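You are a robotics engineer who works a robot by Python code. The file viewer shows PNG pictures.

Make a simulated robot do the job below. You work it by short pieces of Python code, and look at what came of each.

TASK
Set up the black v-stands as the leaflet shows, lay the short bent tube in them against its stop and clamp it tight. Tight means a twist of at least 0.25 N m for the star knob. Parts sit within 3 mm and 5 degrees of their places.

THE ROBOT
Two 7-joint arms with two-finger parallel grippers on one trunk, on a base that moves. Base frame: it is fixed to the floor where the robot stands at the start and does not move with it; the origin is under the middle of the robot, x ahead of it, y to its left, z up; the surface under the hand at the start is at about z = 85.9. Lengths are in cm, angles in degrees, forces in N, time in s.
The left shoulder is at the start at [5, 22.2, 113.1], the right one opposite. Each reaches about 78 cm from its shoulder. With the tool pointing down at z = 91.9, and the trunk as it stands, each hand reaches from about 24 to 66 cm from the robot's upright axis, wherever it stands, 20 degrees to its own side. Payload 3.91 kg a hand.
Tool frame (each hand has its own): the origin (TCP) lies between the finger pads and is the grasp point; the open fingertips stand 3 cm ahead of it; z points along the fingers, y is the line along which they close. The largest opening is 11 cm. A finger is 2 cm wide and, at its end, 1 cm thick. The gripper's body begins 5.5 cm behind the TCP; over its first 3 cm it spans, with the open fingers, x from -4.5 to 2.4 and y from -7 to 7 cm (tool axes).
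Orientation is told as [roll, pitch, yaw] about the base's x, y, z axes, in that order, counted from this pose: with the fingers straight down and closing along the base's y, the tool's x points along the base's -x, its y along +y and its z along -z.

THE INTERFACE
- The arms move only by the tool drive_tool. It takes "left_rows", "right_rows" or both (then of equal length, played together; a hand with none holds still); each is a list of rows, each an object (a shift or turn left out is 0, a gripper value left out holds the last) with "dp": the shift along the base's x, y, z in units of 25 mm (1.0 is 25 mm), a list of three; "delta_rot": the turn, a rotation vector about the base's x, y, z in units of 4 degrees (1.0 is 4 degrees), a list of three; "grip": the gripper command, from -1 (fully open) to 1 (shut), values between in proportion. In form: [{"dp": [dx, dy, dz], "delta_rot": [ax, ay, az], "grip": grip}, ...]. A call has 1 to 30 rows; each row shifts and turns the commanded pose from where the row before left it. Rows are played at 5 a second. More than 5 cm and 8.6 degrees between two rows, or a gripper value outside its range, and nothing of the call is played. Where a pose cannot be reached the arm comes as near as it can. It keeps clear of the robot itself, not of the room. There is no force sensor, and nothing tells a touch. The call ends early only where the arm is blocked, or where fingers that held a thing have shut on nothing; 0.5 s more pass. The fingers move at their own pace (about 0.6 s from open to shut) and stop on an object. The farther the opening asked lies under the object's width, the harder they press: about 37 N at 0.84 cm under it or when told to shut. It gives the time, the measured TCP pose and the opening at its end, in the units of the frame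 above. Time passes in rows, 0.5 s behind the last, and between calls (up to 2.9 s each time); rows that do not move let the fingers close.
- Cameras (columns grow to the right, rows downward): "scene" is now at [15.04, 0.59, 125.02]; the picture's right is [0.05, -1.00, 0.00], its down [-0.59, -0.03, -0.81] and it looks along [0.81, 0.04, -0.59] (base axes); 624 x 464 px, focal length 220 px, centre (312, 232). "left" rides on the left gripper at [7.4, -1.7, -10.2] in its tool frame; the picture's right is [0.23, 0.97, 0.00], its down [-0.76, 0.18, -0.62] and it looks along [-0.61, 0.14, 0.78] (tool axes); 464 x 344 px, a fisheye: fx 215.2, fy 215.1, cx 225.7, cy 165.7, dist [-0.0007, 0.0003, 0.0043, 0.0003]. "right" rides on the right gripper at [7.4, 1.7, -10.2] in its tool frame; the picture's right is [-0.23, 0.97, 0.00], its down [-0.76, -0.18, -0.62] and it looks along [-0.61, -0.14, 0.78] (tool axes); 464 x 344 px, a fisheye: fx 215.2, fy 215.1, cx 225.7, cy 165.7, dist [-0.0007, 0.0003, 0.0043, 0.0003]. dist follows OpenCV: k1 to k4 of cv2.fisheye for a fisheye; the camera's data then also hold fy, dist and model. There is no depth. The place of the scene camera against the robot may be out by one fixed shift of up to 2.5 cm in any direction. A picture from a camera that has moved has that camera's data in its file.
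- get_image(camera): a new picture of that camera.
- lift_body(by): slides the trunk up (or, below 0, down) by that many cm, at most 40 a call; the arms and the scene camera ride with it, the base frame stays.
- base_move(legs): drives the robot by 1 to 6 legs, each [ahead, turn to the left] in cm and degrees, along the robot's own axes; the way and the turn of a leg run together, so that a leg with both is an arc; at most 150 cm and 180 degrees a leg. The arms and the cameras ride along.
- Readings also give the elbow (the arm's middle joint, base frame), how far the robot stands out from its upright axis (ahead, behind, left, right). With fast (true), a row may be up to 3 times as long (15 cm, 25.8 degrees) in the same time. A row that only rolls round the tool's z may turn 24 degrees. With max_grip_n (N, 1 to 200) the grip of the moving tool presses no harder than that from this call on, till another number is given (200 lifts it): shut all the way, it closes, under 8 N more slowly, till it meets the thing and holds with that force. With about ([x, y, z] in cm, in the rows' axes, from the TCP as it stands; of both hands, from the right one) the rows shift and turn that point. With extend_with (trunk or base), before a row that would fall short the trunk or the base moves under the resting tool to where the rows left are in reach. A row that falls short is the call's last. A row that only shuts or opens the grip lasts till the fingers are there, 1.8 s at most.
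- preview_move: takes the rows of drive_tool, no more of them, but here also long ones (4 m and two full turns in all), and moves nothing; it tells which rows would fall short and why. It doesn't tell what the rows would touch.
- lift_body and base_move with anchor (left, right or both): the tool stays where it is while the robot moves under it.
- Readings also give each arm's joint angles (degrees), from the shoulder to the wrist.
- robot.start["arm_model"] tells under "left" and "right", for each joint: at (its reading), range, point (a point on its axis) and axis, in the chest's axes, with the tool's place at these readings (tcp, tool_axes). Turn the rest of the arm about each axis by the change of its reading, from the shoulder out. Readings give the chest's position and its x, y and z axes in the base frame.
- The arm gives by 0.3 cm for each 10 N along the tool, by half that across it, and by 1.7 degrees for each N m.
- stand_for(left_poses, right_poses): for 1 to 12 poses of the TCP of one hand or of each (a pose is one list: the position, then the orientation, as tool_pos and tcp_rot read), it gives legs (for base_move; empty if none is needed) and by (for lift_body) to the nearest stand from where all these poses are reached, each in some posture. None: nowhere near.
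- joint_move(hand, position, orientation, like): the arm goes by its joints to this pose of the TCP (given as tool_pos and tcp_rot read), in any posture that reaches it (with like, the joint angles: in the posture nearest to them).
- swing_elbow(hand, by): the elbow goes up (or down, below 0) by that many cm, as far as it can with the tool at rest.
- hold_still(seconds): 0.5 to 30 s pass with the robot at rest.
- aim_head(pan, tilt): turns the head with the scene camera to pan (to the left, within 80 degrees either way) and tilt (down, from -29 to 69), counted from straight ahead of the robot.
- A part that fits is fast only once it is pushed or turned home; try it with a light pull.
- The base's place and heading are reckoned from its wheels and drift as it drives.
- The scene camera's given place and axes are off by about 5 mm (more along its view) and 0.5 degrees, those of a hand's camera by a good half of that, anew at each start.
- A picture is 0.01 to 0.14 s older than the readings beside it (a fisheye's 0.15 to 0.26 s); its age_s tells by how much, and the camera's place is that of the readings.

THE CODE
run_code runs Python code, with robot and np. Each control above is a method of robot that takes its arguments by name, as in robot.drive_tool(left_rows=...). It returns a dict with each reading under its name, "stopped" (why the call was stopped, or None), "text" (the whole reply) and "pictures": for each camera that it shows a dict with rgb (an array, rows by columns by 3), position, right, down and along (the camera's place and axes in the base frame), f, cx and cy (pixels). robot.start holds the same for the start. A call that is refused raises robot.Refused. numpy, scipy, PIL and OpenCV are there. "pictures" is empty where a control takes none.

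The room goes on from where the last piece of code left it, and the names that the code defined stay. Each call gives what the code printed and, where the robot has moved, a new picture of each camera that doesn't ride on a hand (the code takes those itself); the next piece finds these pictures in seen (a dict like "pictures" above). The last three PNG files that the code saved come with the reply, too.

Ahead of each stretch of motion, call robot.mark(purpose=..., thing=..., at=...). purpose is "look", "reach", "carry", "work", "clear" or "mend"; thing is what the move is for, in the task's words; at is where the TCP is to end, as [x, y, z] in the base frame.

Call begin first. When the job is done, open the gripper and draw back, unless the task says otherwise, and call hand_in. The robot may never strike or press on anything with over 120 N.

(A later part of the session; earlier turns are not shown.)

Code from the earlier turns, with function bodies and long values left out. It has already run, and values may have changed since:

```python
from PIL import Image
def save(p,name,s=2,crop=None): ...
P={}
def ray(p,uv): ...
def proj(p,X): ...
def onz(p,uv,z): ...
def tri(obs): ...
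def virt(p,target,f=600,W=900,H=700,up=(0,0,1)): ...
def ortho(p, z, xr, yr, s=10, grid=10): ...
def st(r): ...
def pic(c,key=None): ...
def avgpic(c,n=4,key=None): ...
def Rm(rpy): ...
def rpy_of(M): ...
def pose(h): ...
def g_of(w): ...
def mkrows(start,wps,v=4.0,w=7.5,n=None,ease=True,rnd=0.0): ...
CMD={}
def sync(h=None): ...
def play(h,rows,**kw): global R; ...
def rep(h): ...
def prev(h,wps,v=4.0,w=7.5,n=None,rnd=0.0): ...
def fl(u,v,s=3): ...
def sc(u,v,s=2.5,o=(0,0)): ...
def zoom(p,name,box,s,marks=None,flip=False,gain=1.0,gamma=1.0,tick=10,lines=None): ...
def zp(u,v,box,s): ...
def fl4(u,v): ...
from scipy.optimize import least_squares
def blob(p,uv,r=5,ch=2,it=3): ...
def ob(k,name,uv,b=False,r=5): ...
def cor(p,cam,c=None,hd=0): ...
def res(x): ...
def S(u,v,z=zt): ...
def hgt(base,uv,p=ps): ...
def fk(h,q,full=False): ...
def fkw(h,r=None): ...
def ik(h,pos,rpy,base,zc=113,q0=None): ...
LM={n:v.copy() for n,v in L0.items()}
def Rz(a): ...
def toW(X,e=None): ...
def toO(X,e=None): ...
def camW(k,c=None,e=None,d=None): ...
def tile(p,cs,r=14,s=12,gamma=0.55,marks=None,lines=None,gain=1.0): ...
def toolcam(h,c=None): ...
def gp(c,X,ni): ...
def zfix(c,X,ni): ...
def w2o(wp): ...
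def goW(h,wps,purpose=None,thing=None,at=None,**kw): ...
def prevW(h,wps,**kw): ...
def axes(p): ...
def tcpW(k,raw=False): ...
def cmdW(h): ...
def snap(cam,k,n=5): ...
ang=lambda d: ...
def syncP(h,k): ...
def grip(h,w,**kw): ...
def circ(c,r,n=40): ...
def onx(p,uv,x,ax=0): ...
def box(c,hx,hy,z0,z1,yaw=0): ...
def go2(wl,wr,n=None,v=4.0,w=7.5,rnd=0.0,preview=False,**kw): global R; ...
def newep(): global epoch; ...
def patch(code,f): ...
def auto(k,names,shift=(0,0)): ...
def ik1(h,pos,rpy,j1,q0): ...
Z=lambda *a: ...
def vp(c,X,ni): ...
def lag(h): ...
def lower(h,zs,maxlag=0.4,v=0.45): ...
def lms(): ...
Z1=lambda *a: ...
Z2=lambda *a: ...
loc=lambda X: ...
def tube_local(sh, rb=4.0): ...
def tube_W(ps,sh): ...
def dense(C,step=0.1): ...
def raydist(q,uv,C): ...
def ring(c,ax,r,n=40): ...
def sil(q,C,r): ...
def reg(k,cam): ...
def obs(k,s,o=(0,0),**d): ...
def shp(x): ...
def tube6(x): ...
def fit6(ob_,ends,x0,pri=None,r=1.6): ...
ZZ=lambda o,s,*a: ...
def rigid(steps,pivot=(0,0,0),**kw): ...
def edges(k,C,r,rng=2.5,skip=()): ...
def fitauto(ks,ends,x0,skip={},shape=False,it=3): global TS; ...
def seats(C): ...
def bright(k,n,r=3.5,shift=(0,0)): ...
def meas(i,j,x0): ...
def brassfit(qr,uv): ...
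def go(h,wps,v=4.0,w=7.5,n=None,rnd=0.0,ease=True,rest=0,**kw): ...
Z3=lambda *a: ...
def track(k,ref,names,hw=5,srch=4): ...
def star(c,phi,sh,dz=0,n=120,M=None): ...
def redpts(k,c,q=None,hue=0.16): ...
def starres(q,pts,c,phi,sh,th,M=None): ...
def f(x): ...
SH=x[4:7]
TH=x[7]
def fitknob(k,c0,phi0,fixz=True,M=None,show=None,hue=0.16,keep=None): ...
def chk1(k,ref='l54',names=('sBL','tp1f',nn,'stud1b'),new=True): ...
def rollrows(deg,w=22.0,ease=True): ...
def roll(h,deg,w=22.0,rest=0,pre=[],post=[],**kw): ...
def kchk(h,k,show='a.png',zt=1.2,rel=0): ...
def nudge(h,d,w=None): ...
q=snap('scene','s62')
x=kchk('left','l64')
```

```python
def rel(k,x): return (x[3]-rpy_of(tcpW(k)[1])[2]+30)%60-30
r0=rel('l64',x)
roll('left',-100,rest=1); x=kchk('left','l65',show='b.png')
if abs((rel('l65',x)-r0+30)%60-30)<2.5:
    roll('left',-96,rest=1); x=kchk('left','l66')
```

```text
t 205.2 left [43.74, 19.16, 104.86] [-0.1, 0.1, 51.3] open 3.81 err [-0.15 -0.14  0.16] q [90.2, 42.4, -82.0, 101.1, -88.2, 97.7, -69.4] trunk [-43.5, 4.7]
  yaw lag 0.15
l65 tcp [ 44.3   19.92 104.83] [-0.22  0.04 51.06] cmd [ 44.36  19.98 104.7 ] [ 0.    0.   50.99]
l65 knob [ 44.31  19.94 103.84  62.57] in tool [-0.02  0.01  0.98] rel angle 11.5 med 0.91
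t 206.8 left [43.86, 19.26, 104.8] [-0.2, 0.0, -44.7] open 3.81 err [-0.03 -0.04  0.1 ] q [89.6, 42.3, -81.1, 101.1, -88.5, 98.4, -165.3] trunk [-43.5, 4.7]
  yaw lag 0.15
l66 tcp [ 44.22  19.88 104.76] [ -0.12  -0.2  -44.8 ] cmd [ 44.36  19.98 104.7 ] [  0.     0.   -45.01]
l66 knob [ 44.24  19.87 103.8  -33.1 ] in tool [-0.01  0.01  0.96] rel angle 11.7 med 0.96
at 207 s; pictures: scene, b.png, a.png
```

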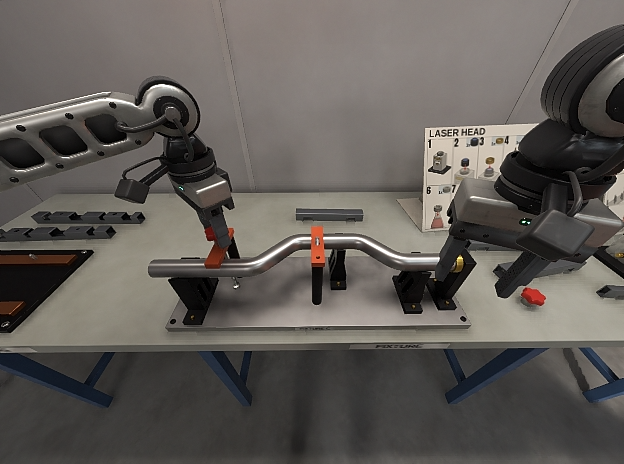

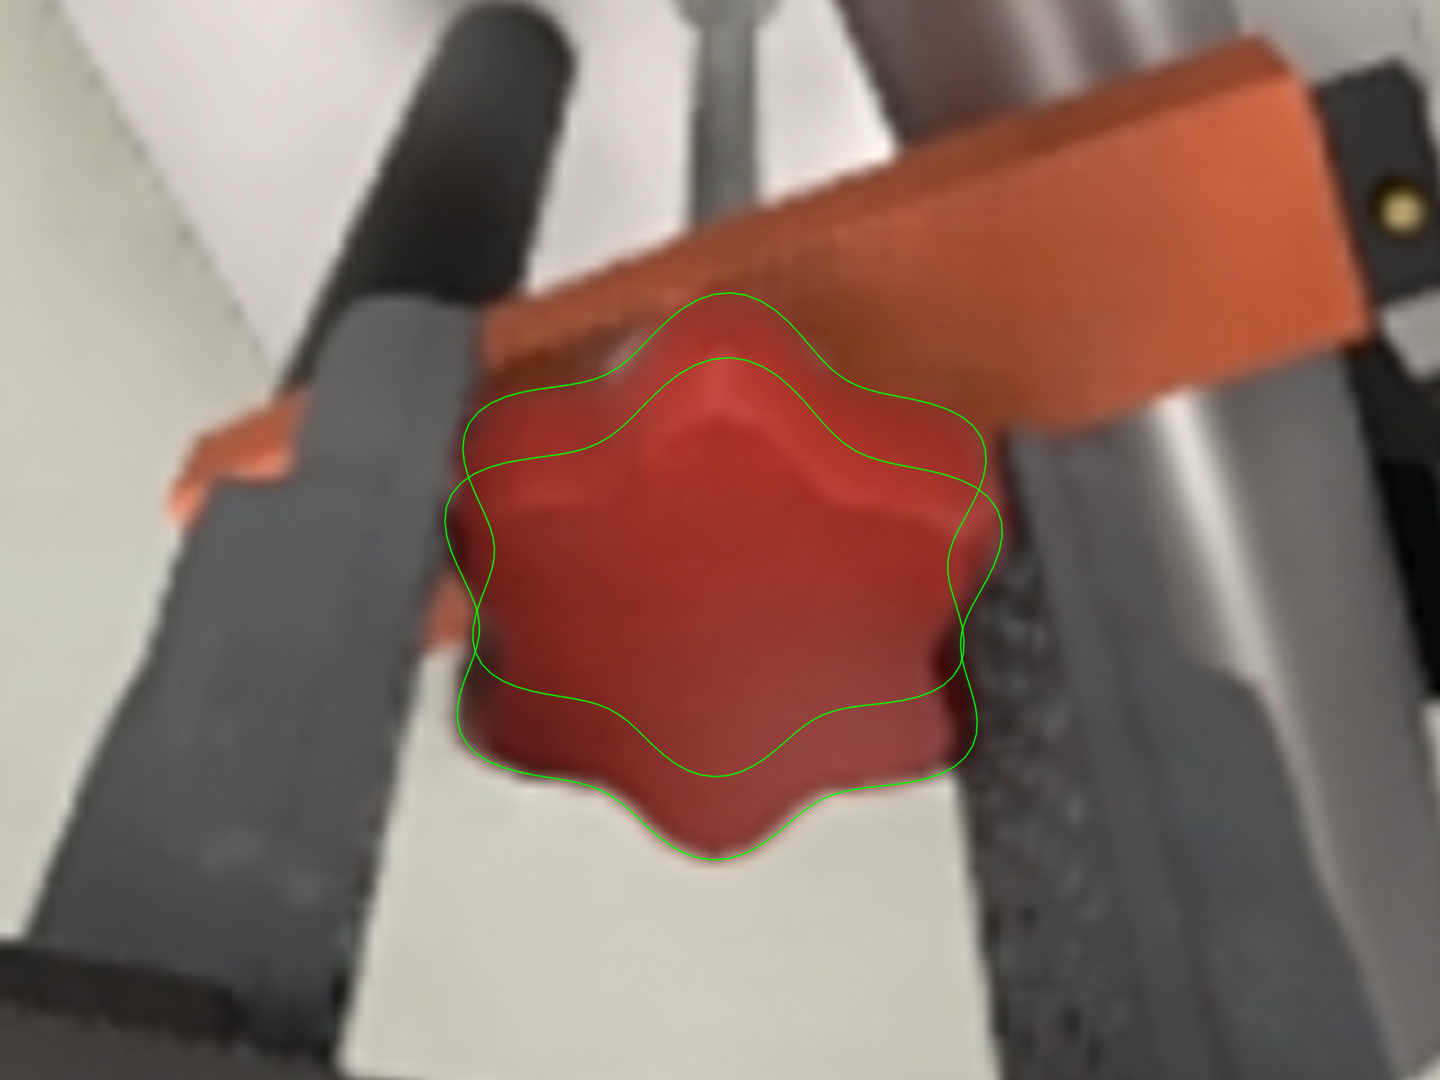

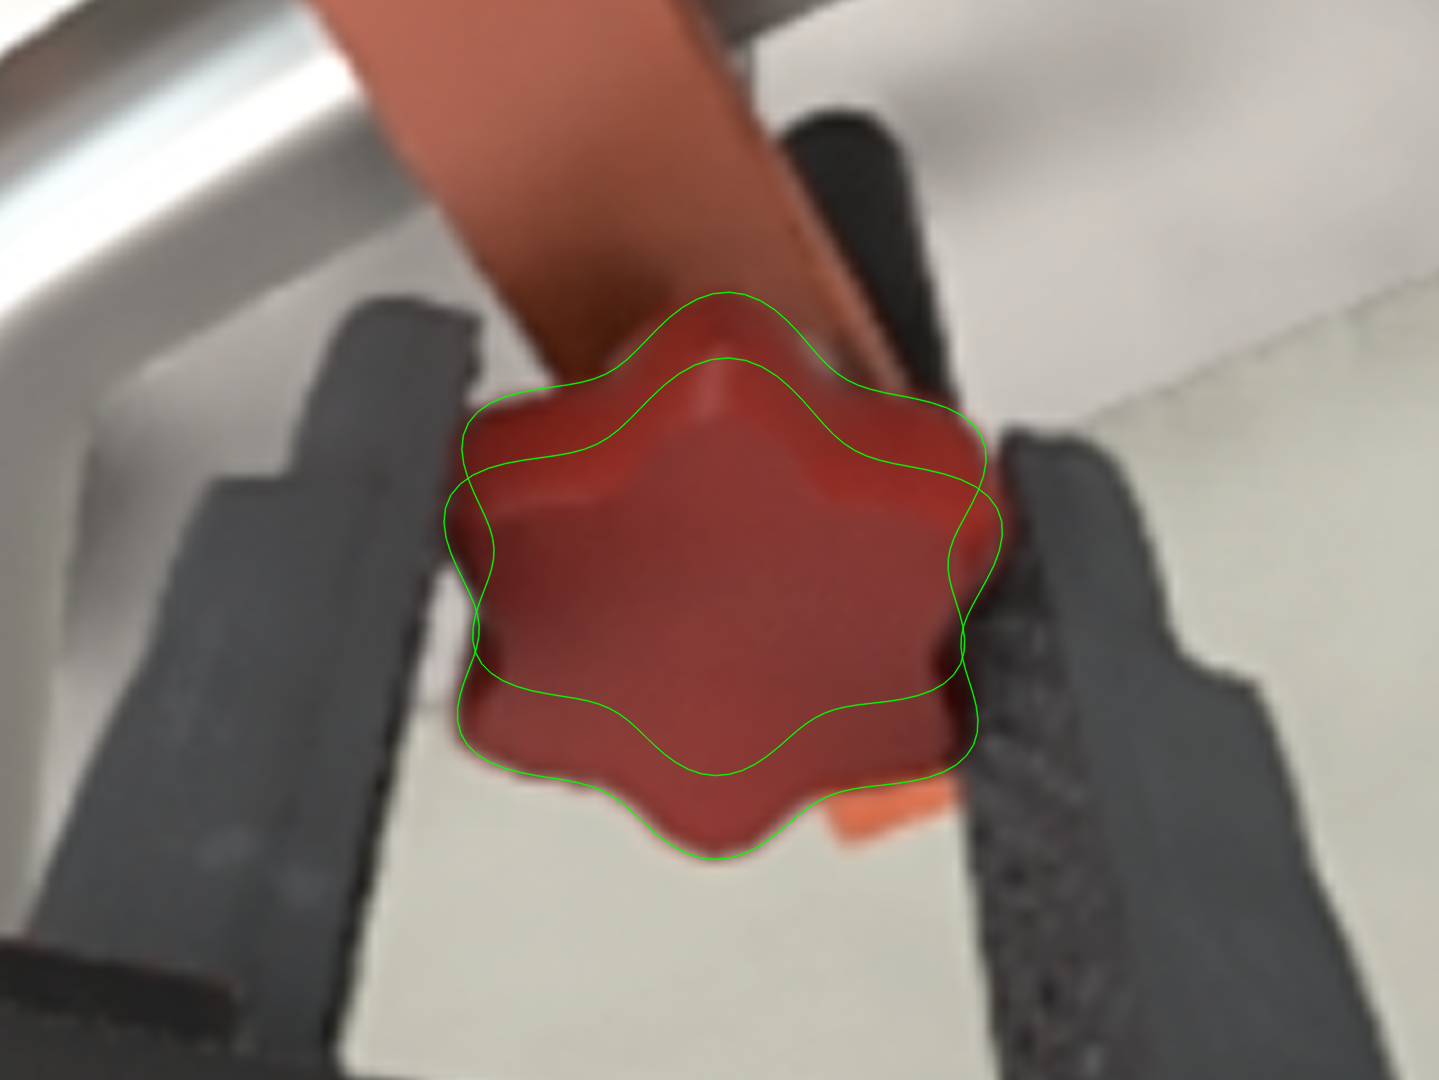

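```python
cnt=[66]
def stroke(h,steps,r0,dz=-0.12,**kw):
    pre=[dict(grip=1.0),nudge(h,[0,0,dz])] if dz is not None else []
    for d in steps:
        ok=roll(h,d,pre=pre,rest=1,**kw); pre=[]; cnt[0]+=1; k=h[0]+str(cnt[0]); x=kchk(h,k)
        sl=(rel(k,x)-r0+30)%60-30; yl=(pose(h)[1][2]-CMD[h][1][2]+180)%360-180; print('  slip',round(sl,1))
        if abs(sl)>2.5 or not ok or yl>1.0: return False,rel(k,x)
    return True,rel(k,x)
roll('left',326,w=23.5,pre=[dict(grip=g_of(5.3))])
free,r1=stroke('left',[-82,-82,-81,-81],(11.7-326)%60); print(free,r1)
```

```text
t 210.6 left [43.64, 19.39, 104.79] [-0.1, 0.1, -78.4] open 5.31 err [-0.25  0.09  0.09] q [93.6, 42.7, -86.0, 101.0, -86.1, 95.8, 160.7] trunk [-43.5, 4.7]
  yaw lag 0.45
t 213.2 left [43.98, 19.29, 104.68] [0.0, 0.1, -160.6] open 3.79 err [ 0.09 -0.01  0.1 ] q [92.2, 42.4, -84.6, 100.7, -87.1, 96.5, 78.6] trunk [-43.5, 4.7]
  yaw lag 0.25
l67 tcp [ 44.38  20.   104.66] [   0.02   -0.   -160.68] cmd [ 44.36  19.98 104.58] [  0.     0.   198.99]
l67 knob [  44.29   20.03  103.82 -174.44] in tool [-0.08 -0.06  0.84] rel angle -13.8 med 1.0
  slip 0.5
t 214.6 left [43.85, 19.13, 104.73] [0.1, 0.1, 117.7] open 3.79 err [-0.04 -0.17  0.15] q [91.5, 42.2, -83.6, 100.9, -87.5, 96.9, -3.0] trunk [-43.5, 4.7]
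  yaw lag 0.55
l68 tcp [ 44.38  19.88 104.76] [  0.08  -0.04 117.47] cmd [ 44.36  19.98 104.58] [  0.     0.   116.99]
l68 knob [ 44.38  19.92 103.97 104.3 ] in tool [-0.04 -0.02  0.79] rel angle -13.2 med 1.22
  slip 1.1
t 215.9 left [43.75, 19.24, 104.61] [0.0, 0.1, 36.4] open 3.79 err [-0.14 -0.06  0.03] q [90.8, 42.2, -82.9, 100.9, -87.8, 97.5, -84.2] trunk [-43.5, 4.7]
  yaw lag 0.25
l69 tcp [ 44.17  19.83 104.68] [ 0.15  0.05 36.18] cmd [ 44.36  19.98 104.58] [ 0.    0.   35.99]
l69 knob [ 44.23  19.89 103.76  22.44] in tool [-0.09  0.01  0.92] rel angle -13.7 med 1.01
  slip 0.6
t 217.2 left [43.75, 19.49, 104.63] [0.1, 0.0, -44.6] open 3.79 err [-0.14  0.19  0.05] q [89.3, 42.2, -80.9, 101.1, -88.9, 98.7, -165.3] trunk [-43.5, 4.7]
  yaw lag 0.25
l70 tcp [ 44.27  19.92 104.69] [  0.03   0.   -44.82] cmd [ 44.36  19.98 104.58] [  0.     0.   -45.01]
l70 knob [ 44.34  19.88 103.8  -59.01] in tool [-0.08  0.01  0.89] rel angle -14.2 med 1.07
  slip 0.1
True -14.183752942837465
at 217 s; pictures: scene, a.png
```

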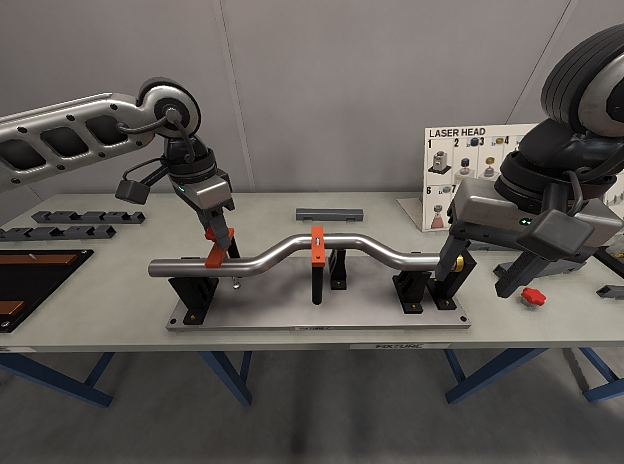

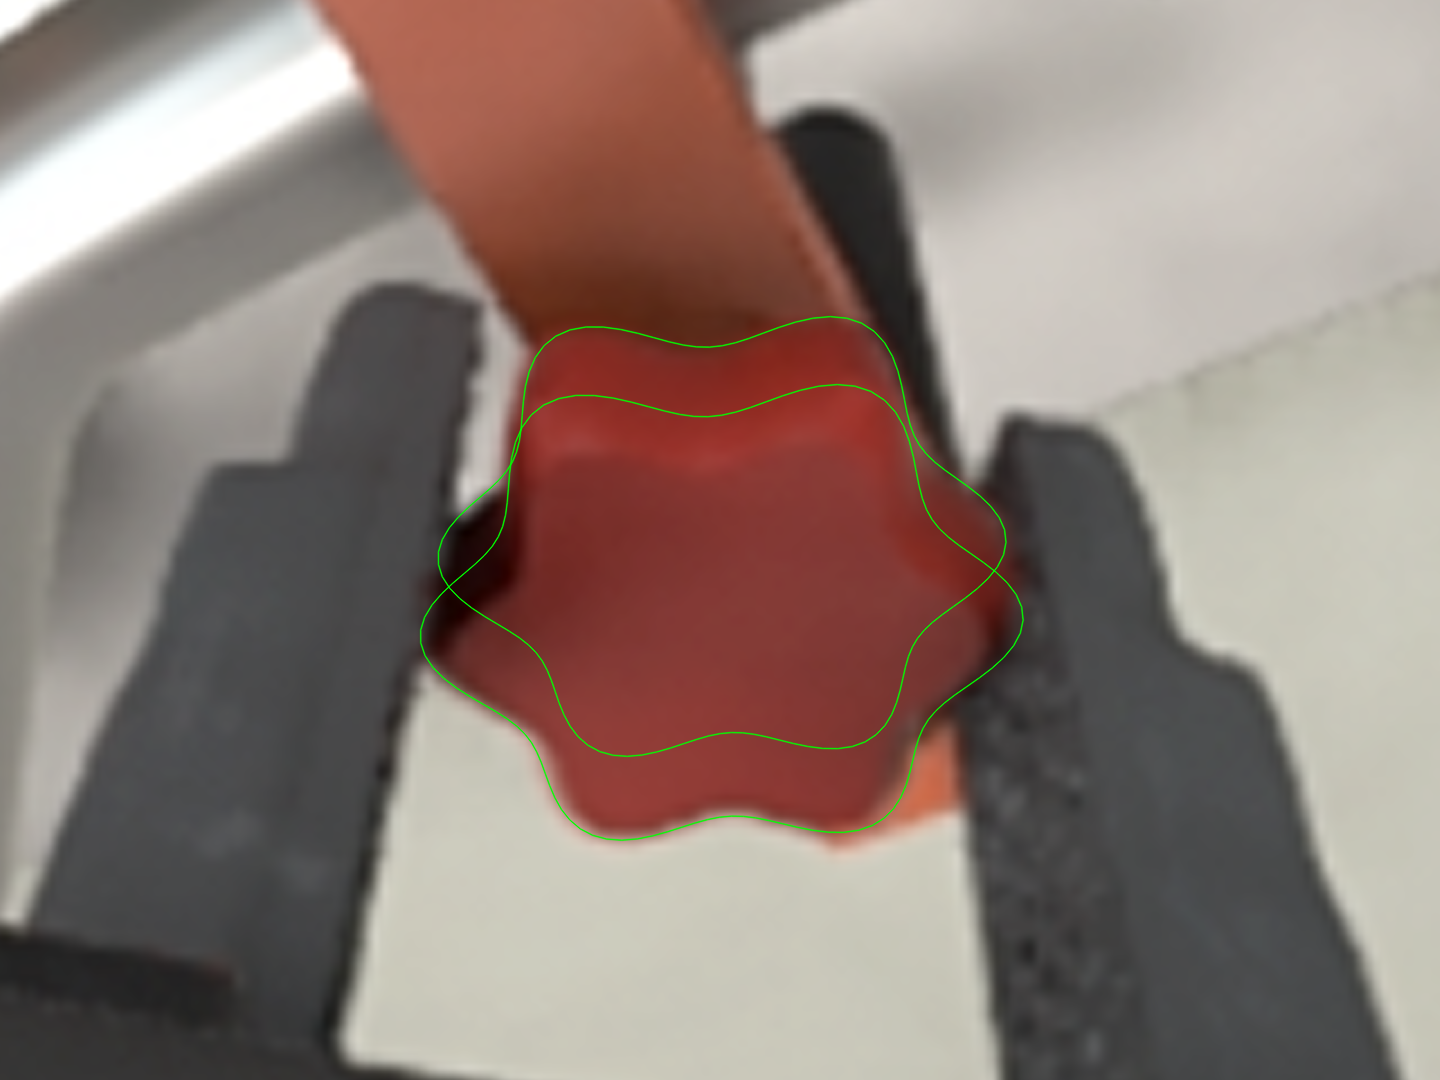

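```python
q=snap('scene','s70'); ims=[]
for k,phi in [('s57',39.8),('s59',-43.7),('s62',-67.9),('s70',-59.0)]:
    q=camW('s59'); q=dict(q); q['rgb']=P[k]['rgb']; c=np.r_[LM['stud1t'][:2],104.0]
    pts=redpts(k,c,q,0.07)
    ims.append(zoom(q,None,(198,220,238,262),18,gamma=0.8,lines=[star(c,phi,SH),star(c,phi,SH,-TH),circ([c[0],c[1],100.5],0.95)]))
Image.fromarray(np.vstack([np.hstack(ims[:2]),np.hstack(ims[2:])])).save('a.png')
```

```text
at 217 s; pictures: a.png
```

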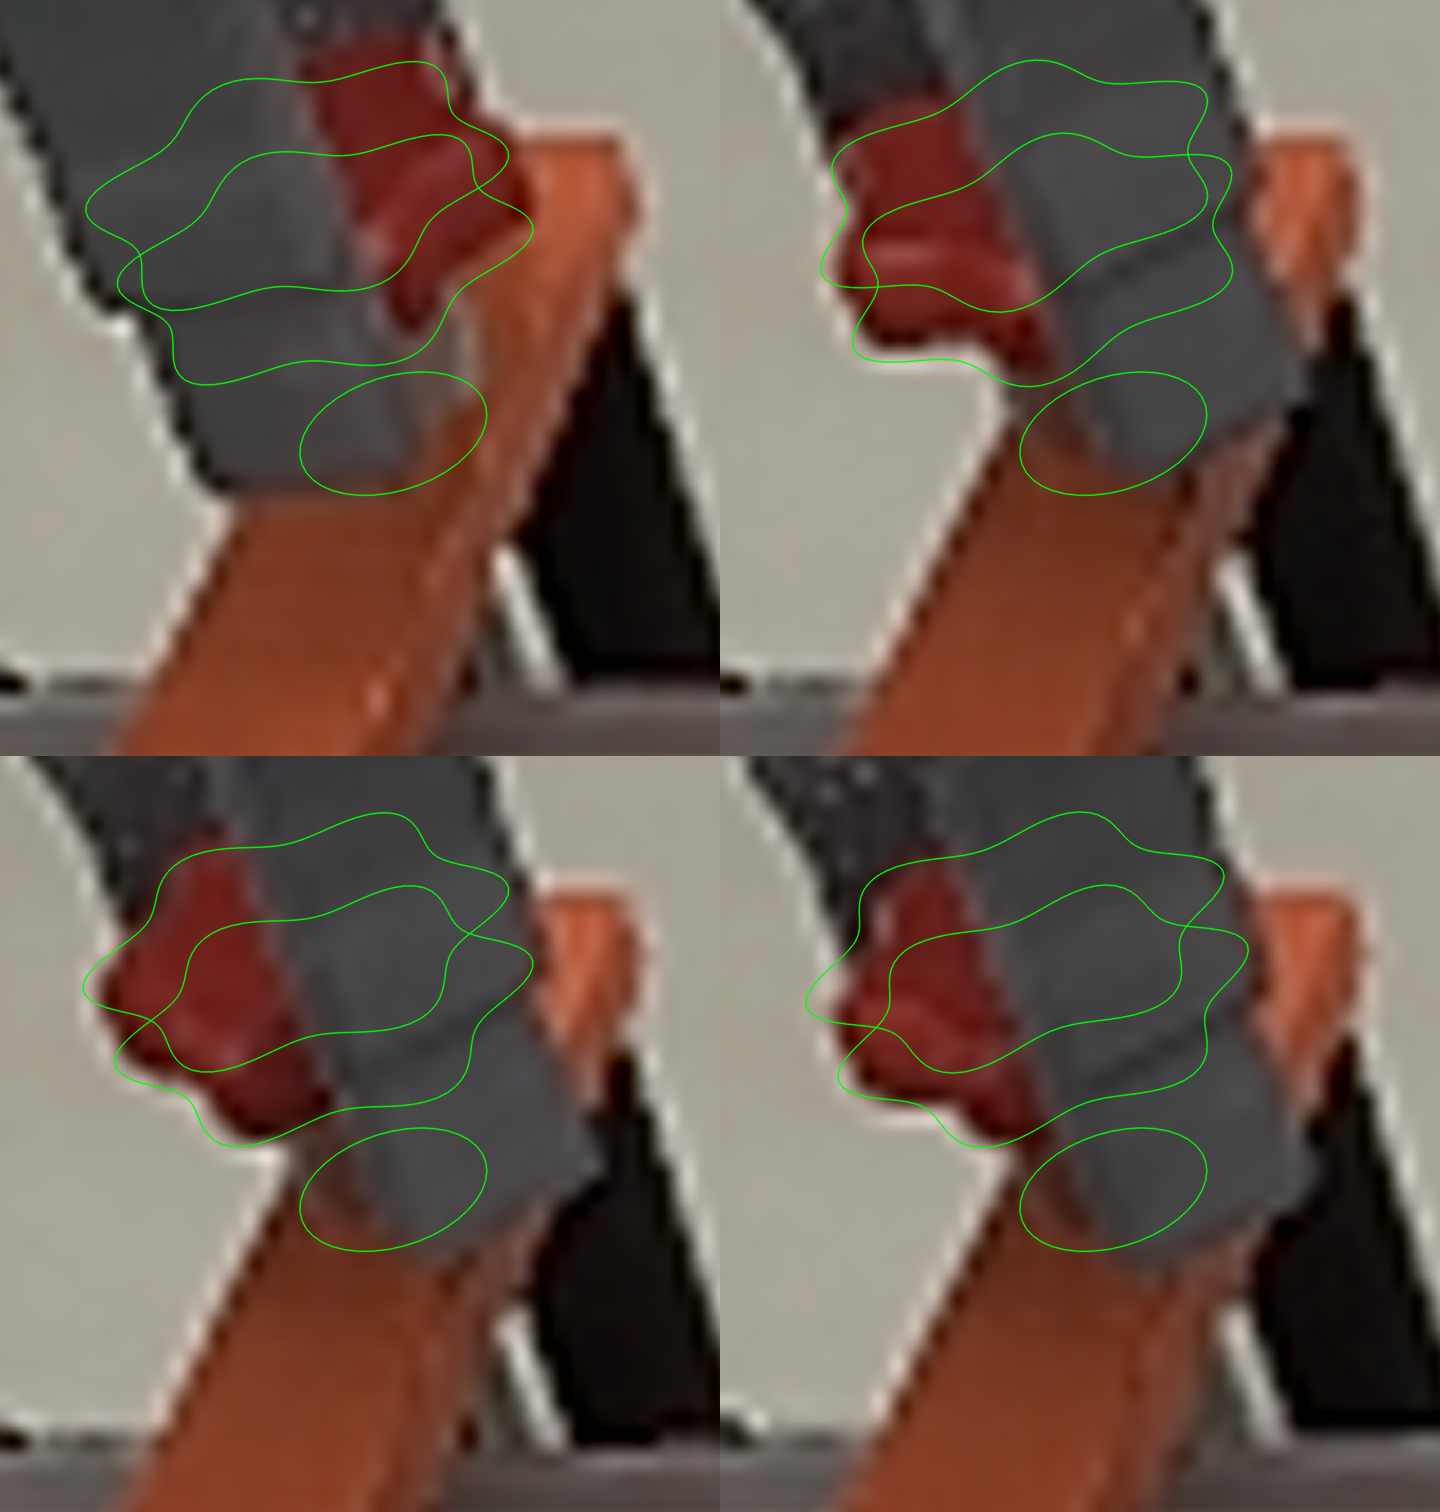

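```python
roll('left',326,w=23.5,pre=[dict(grip=g_of(5.3))])
free,r1=stroke('left',[-82,-82,-81,-81],(r1-326)%60); print(free,r1)
```

```text
t 221.2 left [43.74, 19.12, 104.51] [0.1, 0.0, -78.6] open 5.28 err [-0.15 -0.18 -0.07] q [93.8, 42.4, -86.4, 101.2, -86.2, 95.4, 160.9] trunk [-43.5, 4.7]
  yaw lag 0.25
t 223.8 left [43.66, 19.12, 104.49] [0.0, -0.2, -160.7] open 3.81 err [-0.23 -0.18  0.03] q [92.1, 42.4, -84.8, 101.0, -87.2, 96.2, 78.6] trunk [-43.5, 4.7]
  yaw lag 0.15
l71 tcp [ 44.17  19.77 104.6 ] [  -0.     -0.13 -160.8 ] cmd [ 44.36  19.98 104.46] [  0.     0.   198.99]
l71 knob [  44.28   19.82  103.77 -141.11] in tool [ 0.12 -0.02  0.83] rel angle 19.7 med 0.98
  slip -0.1
t 225.2 left [43.7, 19.31, 104.6] [0.1, -0.1, 117.9] open 3.81 err [-0.19  0.01  0.14] q [90.4, 42.3, -82.6, 101.1, -88.3, 97.6, -2.8] trunk [-43.5, 4.7]
  yaw lag 0.75
l72 tcp [ 44.21  20.06 104.34] [ -0.03  -0.08 117.84] cmd [ 44.36  19.98 104.46] [  0.     0.   116.99]
l72 knob [ 44.26  19.92 103.55 136.96] in tool [0.16 0.02 0.79] rel angle 19.1 med 1.12
  slip -0.7
t 226.8 left [43.71, 19.2, 104.46] [-0.1, 0.0, 37.0] open 3.86 err [-0.18 -0.1   0.  ] q [89.9, 42.3, -81.8, 101.3, -88.5, 97.9, -83.4] trunk [-43.5, 4.7]
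  yaw lag 0.85
l73 tcp [ 44.18  19.91 104.56] [-0.02  0.02 36.91] cmd [ 44.36  19.98 104.46] [ 0.    0.   35.99]
l73 knob [ 44.33  20.03 103.56  56.68] in tool [-0.2   0.01  1.  ] rel angle 19.8 med 1.03
  slip -0.0
t 228.2 left [43.68, 19.38, 104.49] [-0.1, 0.4, -44.0] open 3.89 err [-0.21  0.08  0.03] q [89.1, 42.3, -81.0, 101.2, -88.8, 98.7, -164.6] trunk [-43.5, 4.7]
  yaw lag 0.85
l74 tcp [ 44.29  20.06 104.62] [ -0.01   0.32 -44.15] cmd [ 44.36  19.98 104.46] [  0.     0.   -45.01]
l74 knob [ 44.45  19.92 103.74 -69.53] in tool [-0.22  0.01  0.88] rel angle -25.4 med 1.02
  slip 14.8
False -25.374413260542703
at 228 s; pictures: scene, a.png
```

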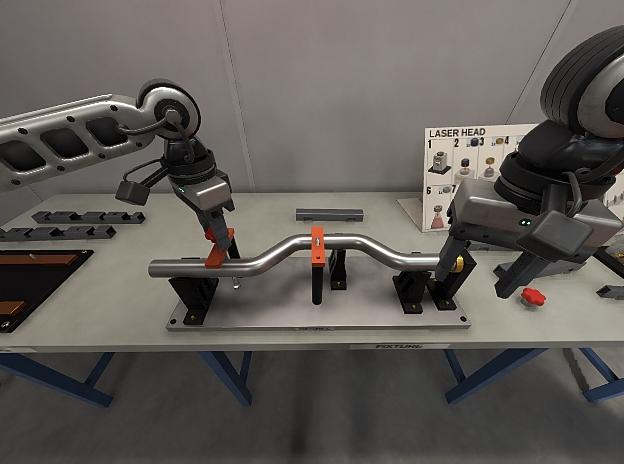

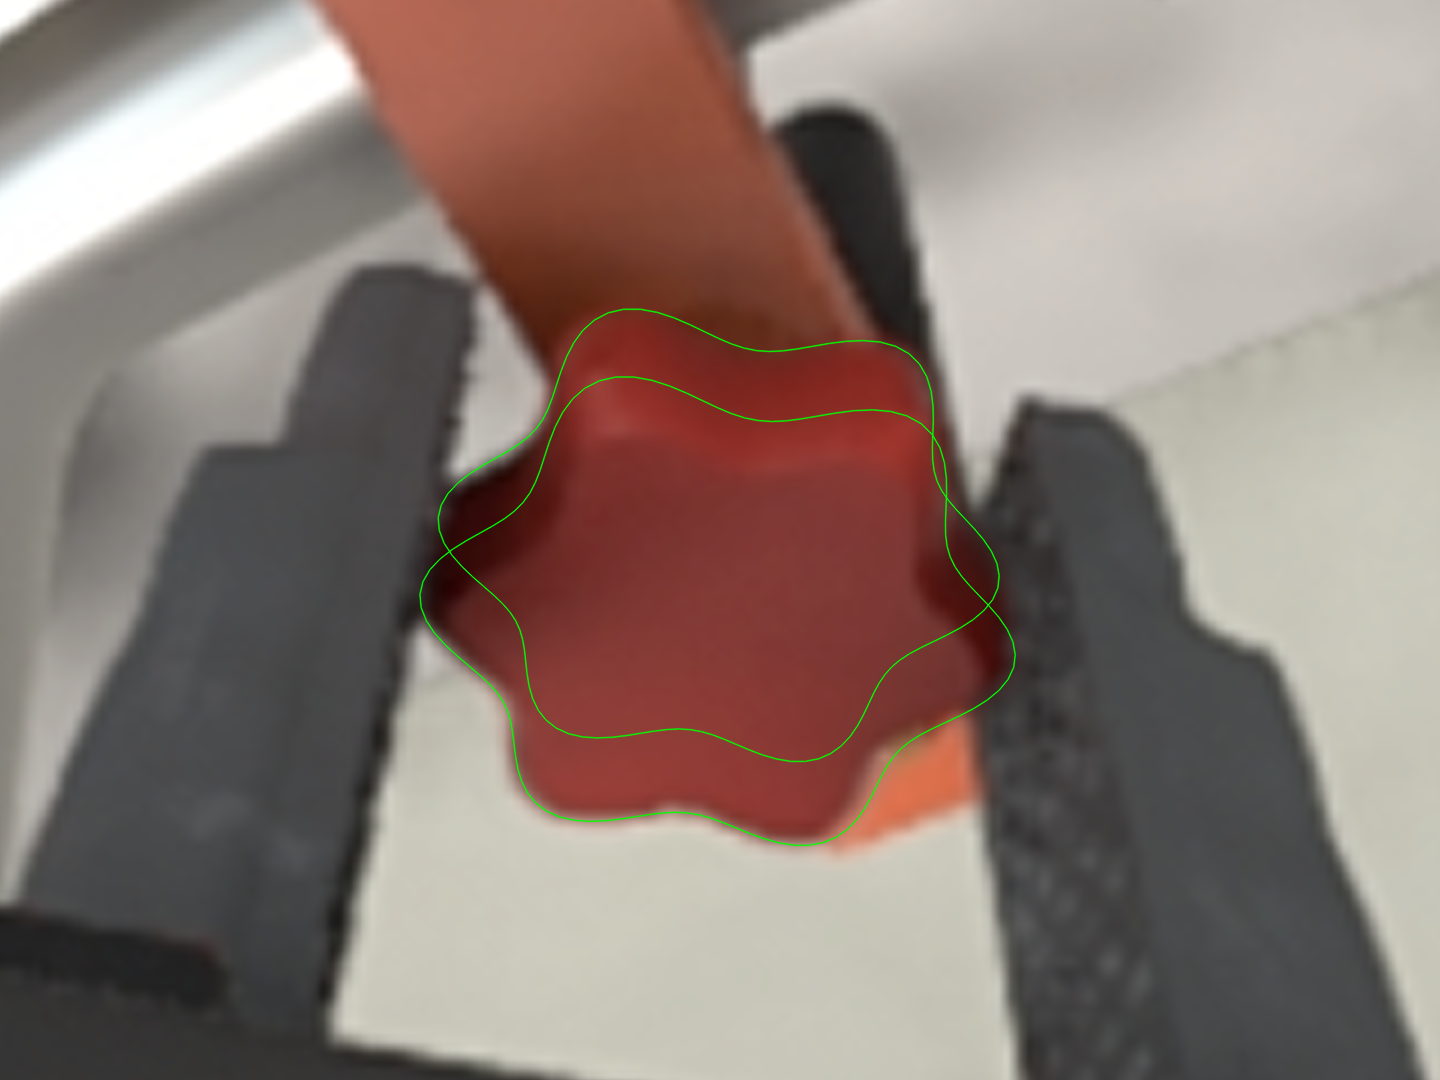

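```python
t=robot.preview_move(left_rows=rollrows(-6,3))['text']; print(t)
print(robot.start['arm_model']['left']['joints'][-1] if 'joints' in robot.start['arm_model']['left'] else robot.start['arm_model']['left'])
if t.startswith('every'):
    roll('left',-6,w=3,pre=[dict(grip=1.0),dict(dp=[0,0,0])],rest=2,max_grip_n=26); x=kchk('left','l75')
```

```text
every row is in reach
{'at': [4.05, 133.13, 40.9, 115.18, -30.88, 100.9, -133.17], 'range': [[-66.0, 170.0], [-23.0, 147.0], [-147.0, 147.0], [2.0, 144.0], [-164.0, 164.0], [-115.0, 115.0], [-172.0, 172.0]], 'point': [[5.0, 15.78, 0.0], [5.0, 22.22, 0.0], [4.57, 28.74, 6.09], [5.0, 43.05, 21.36], [11.72, 37.39, 24.79], [24.89, 23.38, 28.5], [24.89, 23.38, 23.0]], 'axis': [[0.0, -1.0, 0.0], [0.9975, 0.0, 0.0707], [0.0483, -0.7298, -0.682], [0.6921, 0.5167, -0.5039], [-0.6723, 0.7156, -0.1896], [0.7288, 0.6847, 0.0], [-0.0004, 0.0004, 1.0]], 'slides': [False, False, False, False, False, False, False], 'tcp': [24.9, 23.37, 9.5], 'tool_axes': [[-1.0, -0.0008, -0.0004], [-0.0008, 1.0, -0.0004], [0.0004, -0.0004, -1.0]]}
t 229.8 left [43.67, 19.26, 104.39] [0.1, 0.0, -50.0] open 3.78 err [-0.22 -0.04 -0.07] q [89.0, 42.2, -80.9, 101.1, -89.1, 98.5, -170.7] trunk [-43.5, 4.7]
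  yaw lag 0.85
l75 tcp [ 44.34  19.94 104.58] [  0.15  -0.02 -50.11] cmd [ 44.36  19.98 104.46] [  0.     0.   -51.01]
l75 knob [ 44.37  19.9  103.74 -65.15] in tool [-0.04 -0.    0.84] rel angle -15.0 med 0.94
at 230 s; pictures: scene, a.png
```

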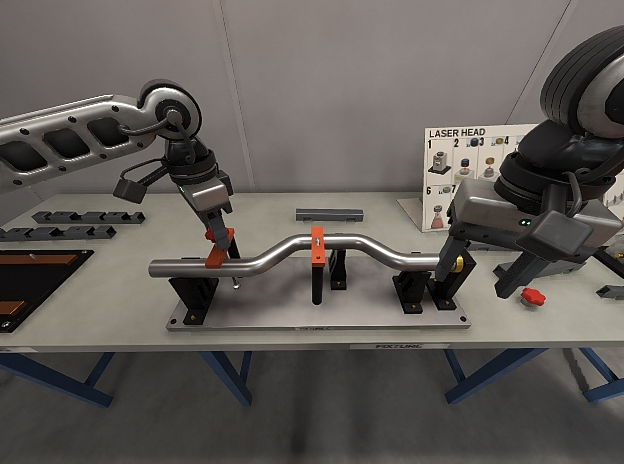

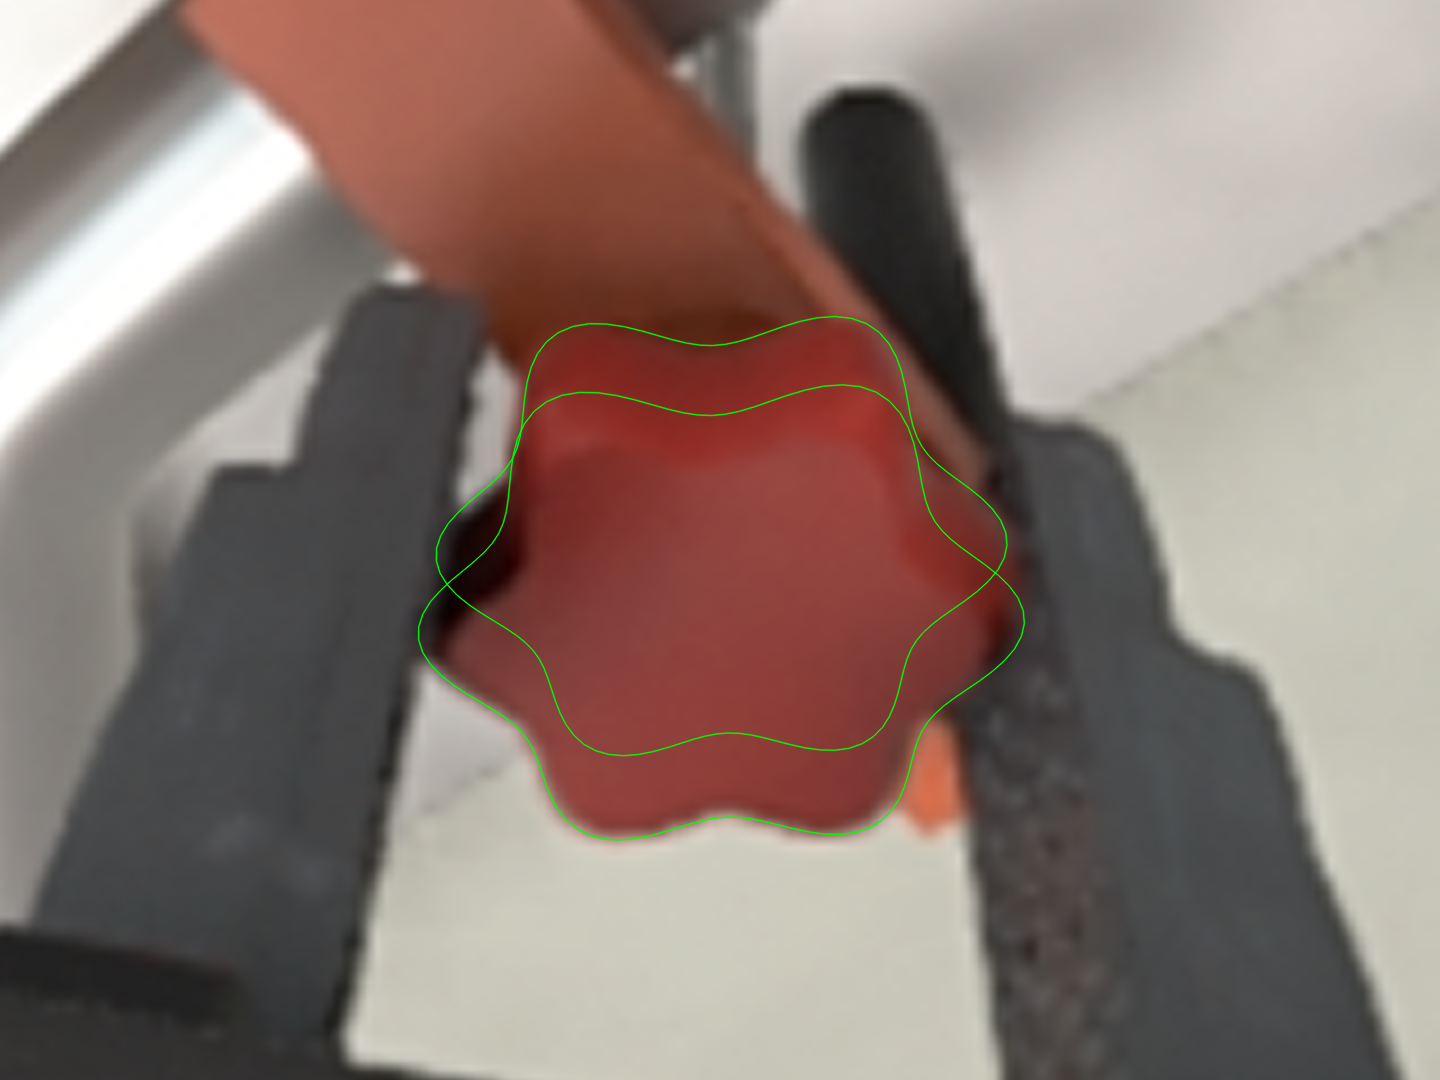

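```python
roll('left',46,w=23.5,pre=[dict(grip=g_of(5.3))],rest=2); x0=kchk('left','l76',show='b.png')
roll('left',-25,w=7,pre=[dict(grip=1.0),dict(dp=[0,0,0])],rest=1,max_grip_n=30); x=kchk('left','l77')
```

```text
t 231.6 left [43.81, 19.2, 104.51] [0.0, 0.1, -4.4] open 5.26 err [-0.08 -0.1   0.05] q [89.0, 42.0, -81.4, 101.0, -89.2, 98.1, -125.1] trunk [-43.5, 4.7]
  yaw lag 0.45
l76 tcp [ 44.28  19.75 104.32] [ 0.21  0.05 -4.67] cmd [ 44.36  19.98 104.46] [ 0.    0.   -5.01]
l76 knob [ 44.37  19.85 103.43  -5.28] in tool [-0.08  0.1   0.89] rel angle -0.6 med 0.78
t 233.7 left [43.66, 19.3, 104.46] [0.0, 0.3, -28.1] open 3.82 err [-0.23 -0.    0.  ] q [88.6, 42.3, -80.9, 101.3, -89.4, 98.4, -148.6] trunk [-43.5, 4.7]
  yaw lag 1.75
l77 tcp [ 44.16  19.88 104.37] [ -0.06   0.18 -28.31] cmd [ 44.36  19.98 104.46] [  0.     0.   -30.01]
l77 knob [ 44.31  19.8  103.54 -12.96] in tool [-0.17  0.01  0.83] rel angle 15.3 med 0.72
at 234 s; pictures: scene, b.png, a.png
```

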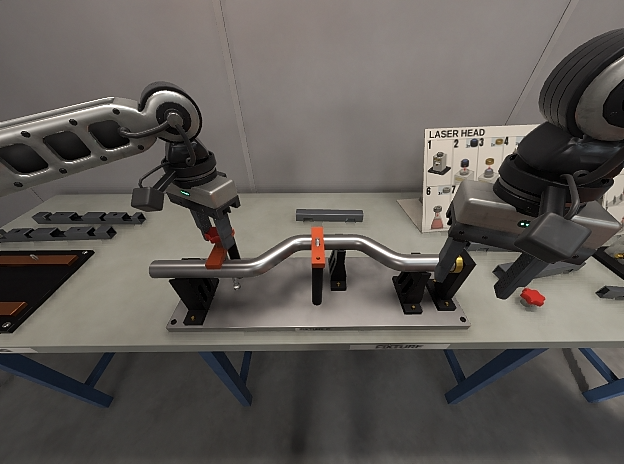

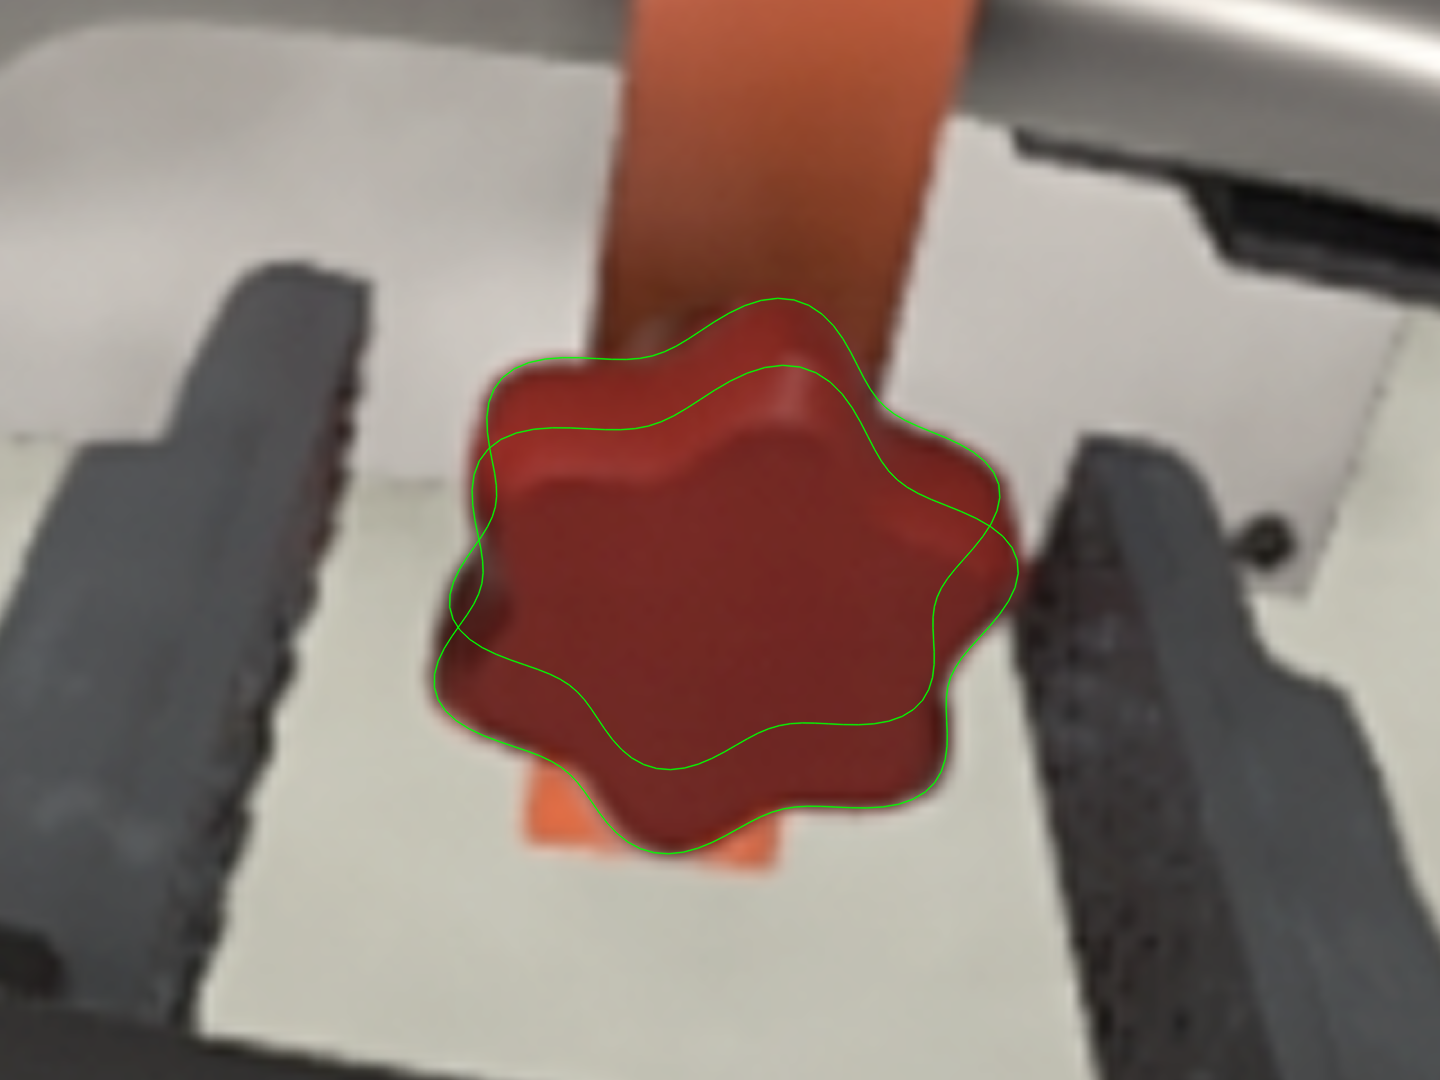

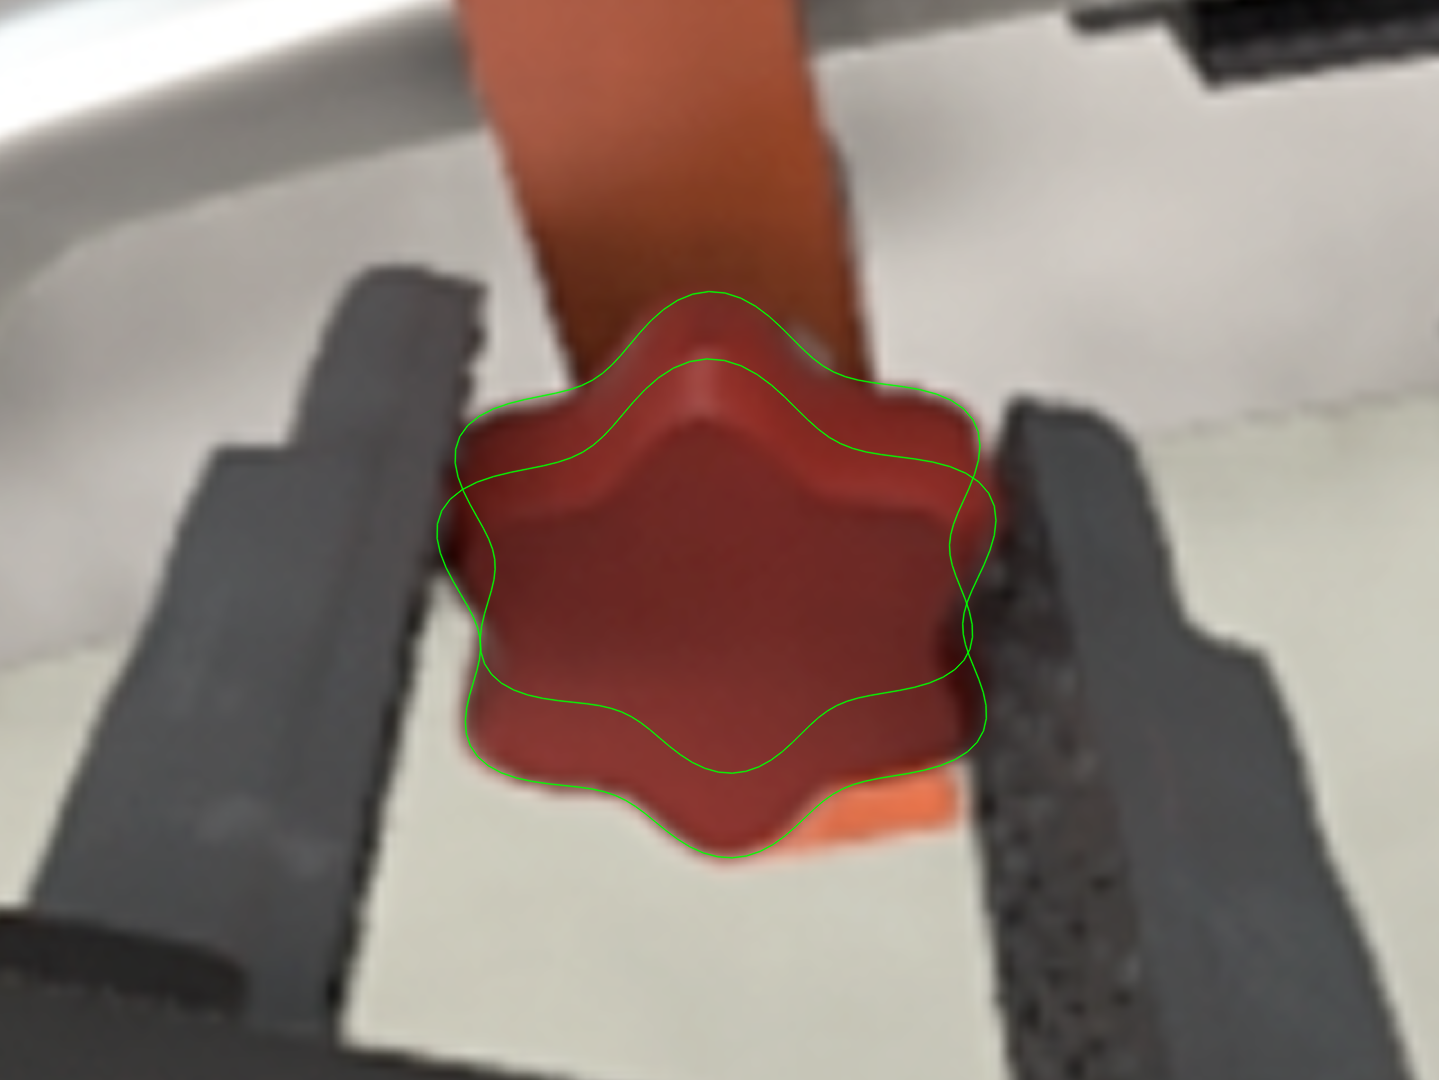

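```python
T,r=cmdW('left')
wps=[([T[0],T[1],109.5],r,6.0),([38,27,113],[0,0,-15],6.0),([31,31,113],[0,0,0],6.0)]
t=prevW('left',wps,v=3.5,rnd=1)
if t.startswith('every'):
    robot.mark(purpose='clear',thing='left star knob',at=[round(float(a),1) for a in toO(wps[-1][0])])
    grip('left',6.0)
    goW('left',wps,v=3.5,rnd=1)
q=snap('scene','s78'); zoom(q,'a.png',(130,190,580,340),3.6,gamma=0.8,marks=[LM[n] for n in ['sFL','sFR','stud2t','k2']])
ks=['l18','l23','l24','s50']; PT={k:redpts(k,[40.65,-45.85,87.9]) for k in ks}; QS={k:camW(k) for k in ks}
def f(x): return np.concatenate([starres(QS[k],PT[k],np.r_[x[:2]+x[3+2*i:5+2*i],87.9],x[2],SH,TH)/0.04 for i,k in enumerate(ks)]+[x[3:]/0.05])
s=min([least_squares(f,np.r_[40.65,-45.85,a,np.zeros(2*len(ks))],loss='soft_l1') for a in (0,20,40)],key=lambda s:s.cost); print(s.x,np.std(s.fun))
```

```text
8 rows: every row is in reach
t 234.8 left [43.67, 19.18, 104.55] [0.1, 0.2, -29.7] open 6.01 err [-0.22 -0.12  0.09] q [88.6, 42.2, -80.8, 101.3, -89.4, 98.5, -150.1] trunk [-43.5, 4.7]
t 236.9 left [30.32, 30.04, 112.94] [-0.2, 0.0, 0.2] open 6.01 err [-0.17 -0.25 -0.06] q [99.2, 72.8, -71.8, 127.1, -70.7, 109.3, -121.2] trunk [-43.5, 4.7]
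[ 40.67 -46.05  10.37   0.01  -0.01  -0.04   0.14  -0.03   0.     0.22  -0.08] 1.1597276010151858
at 237 s; pictures: scene, a.png
```

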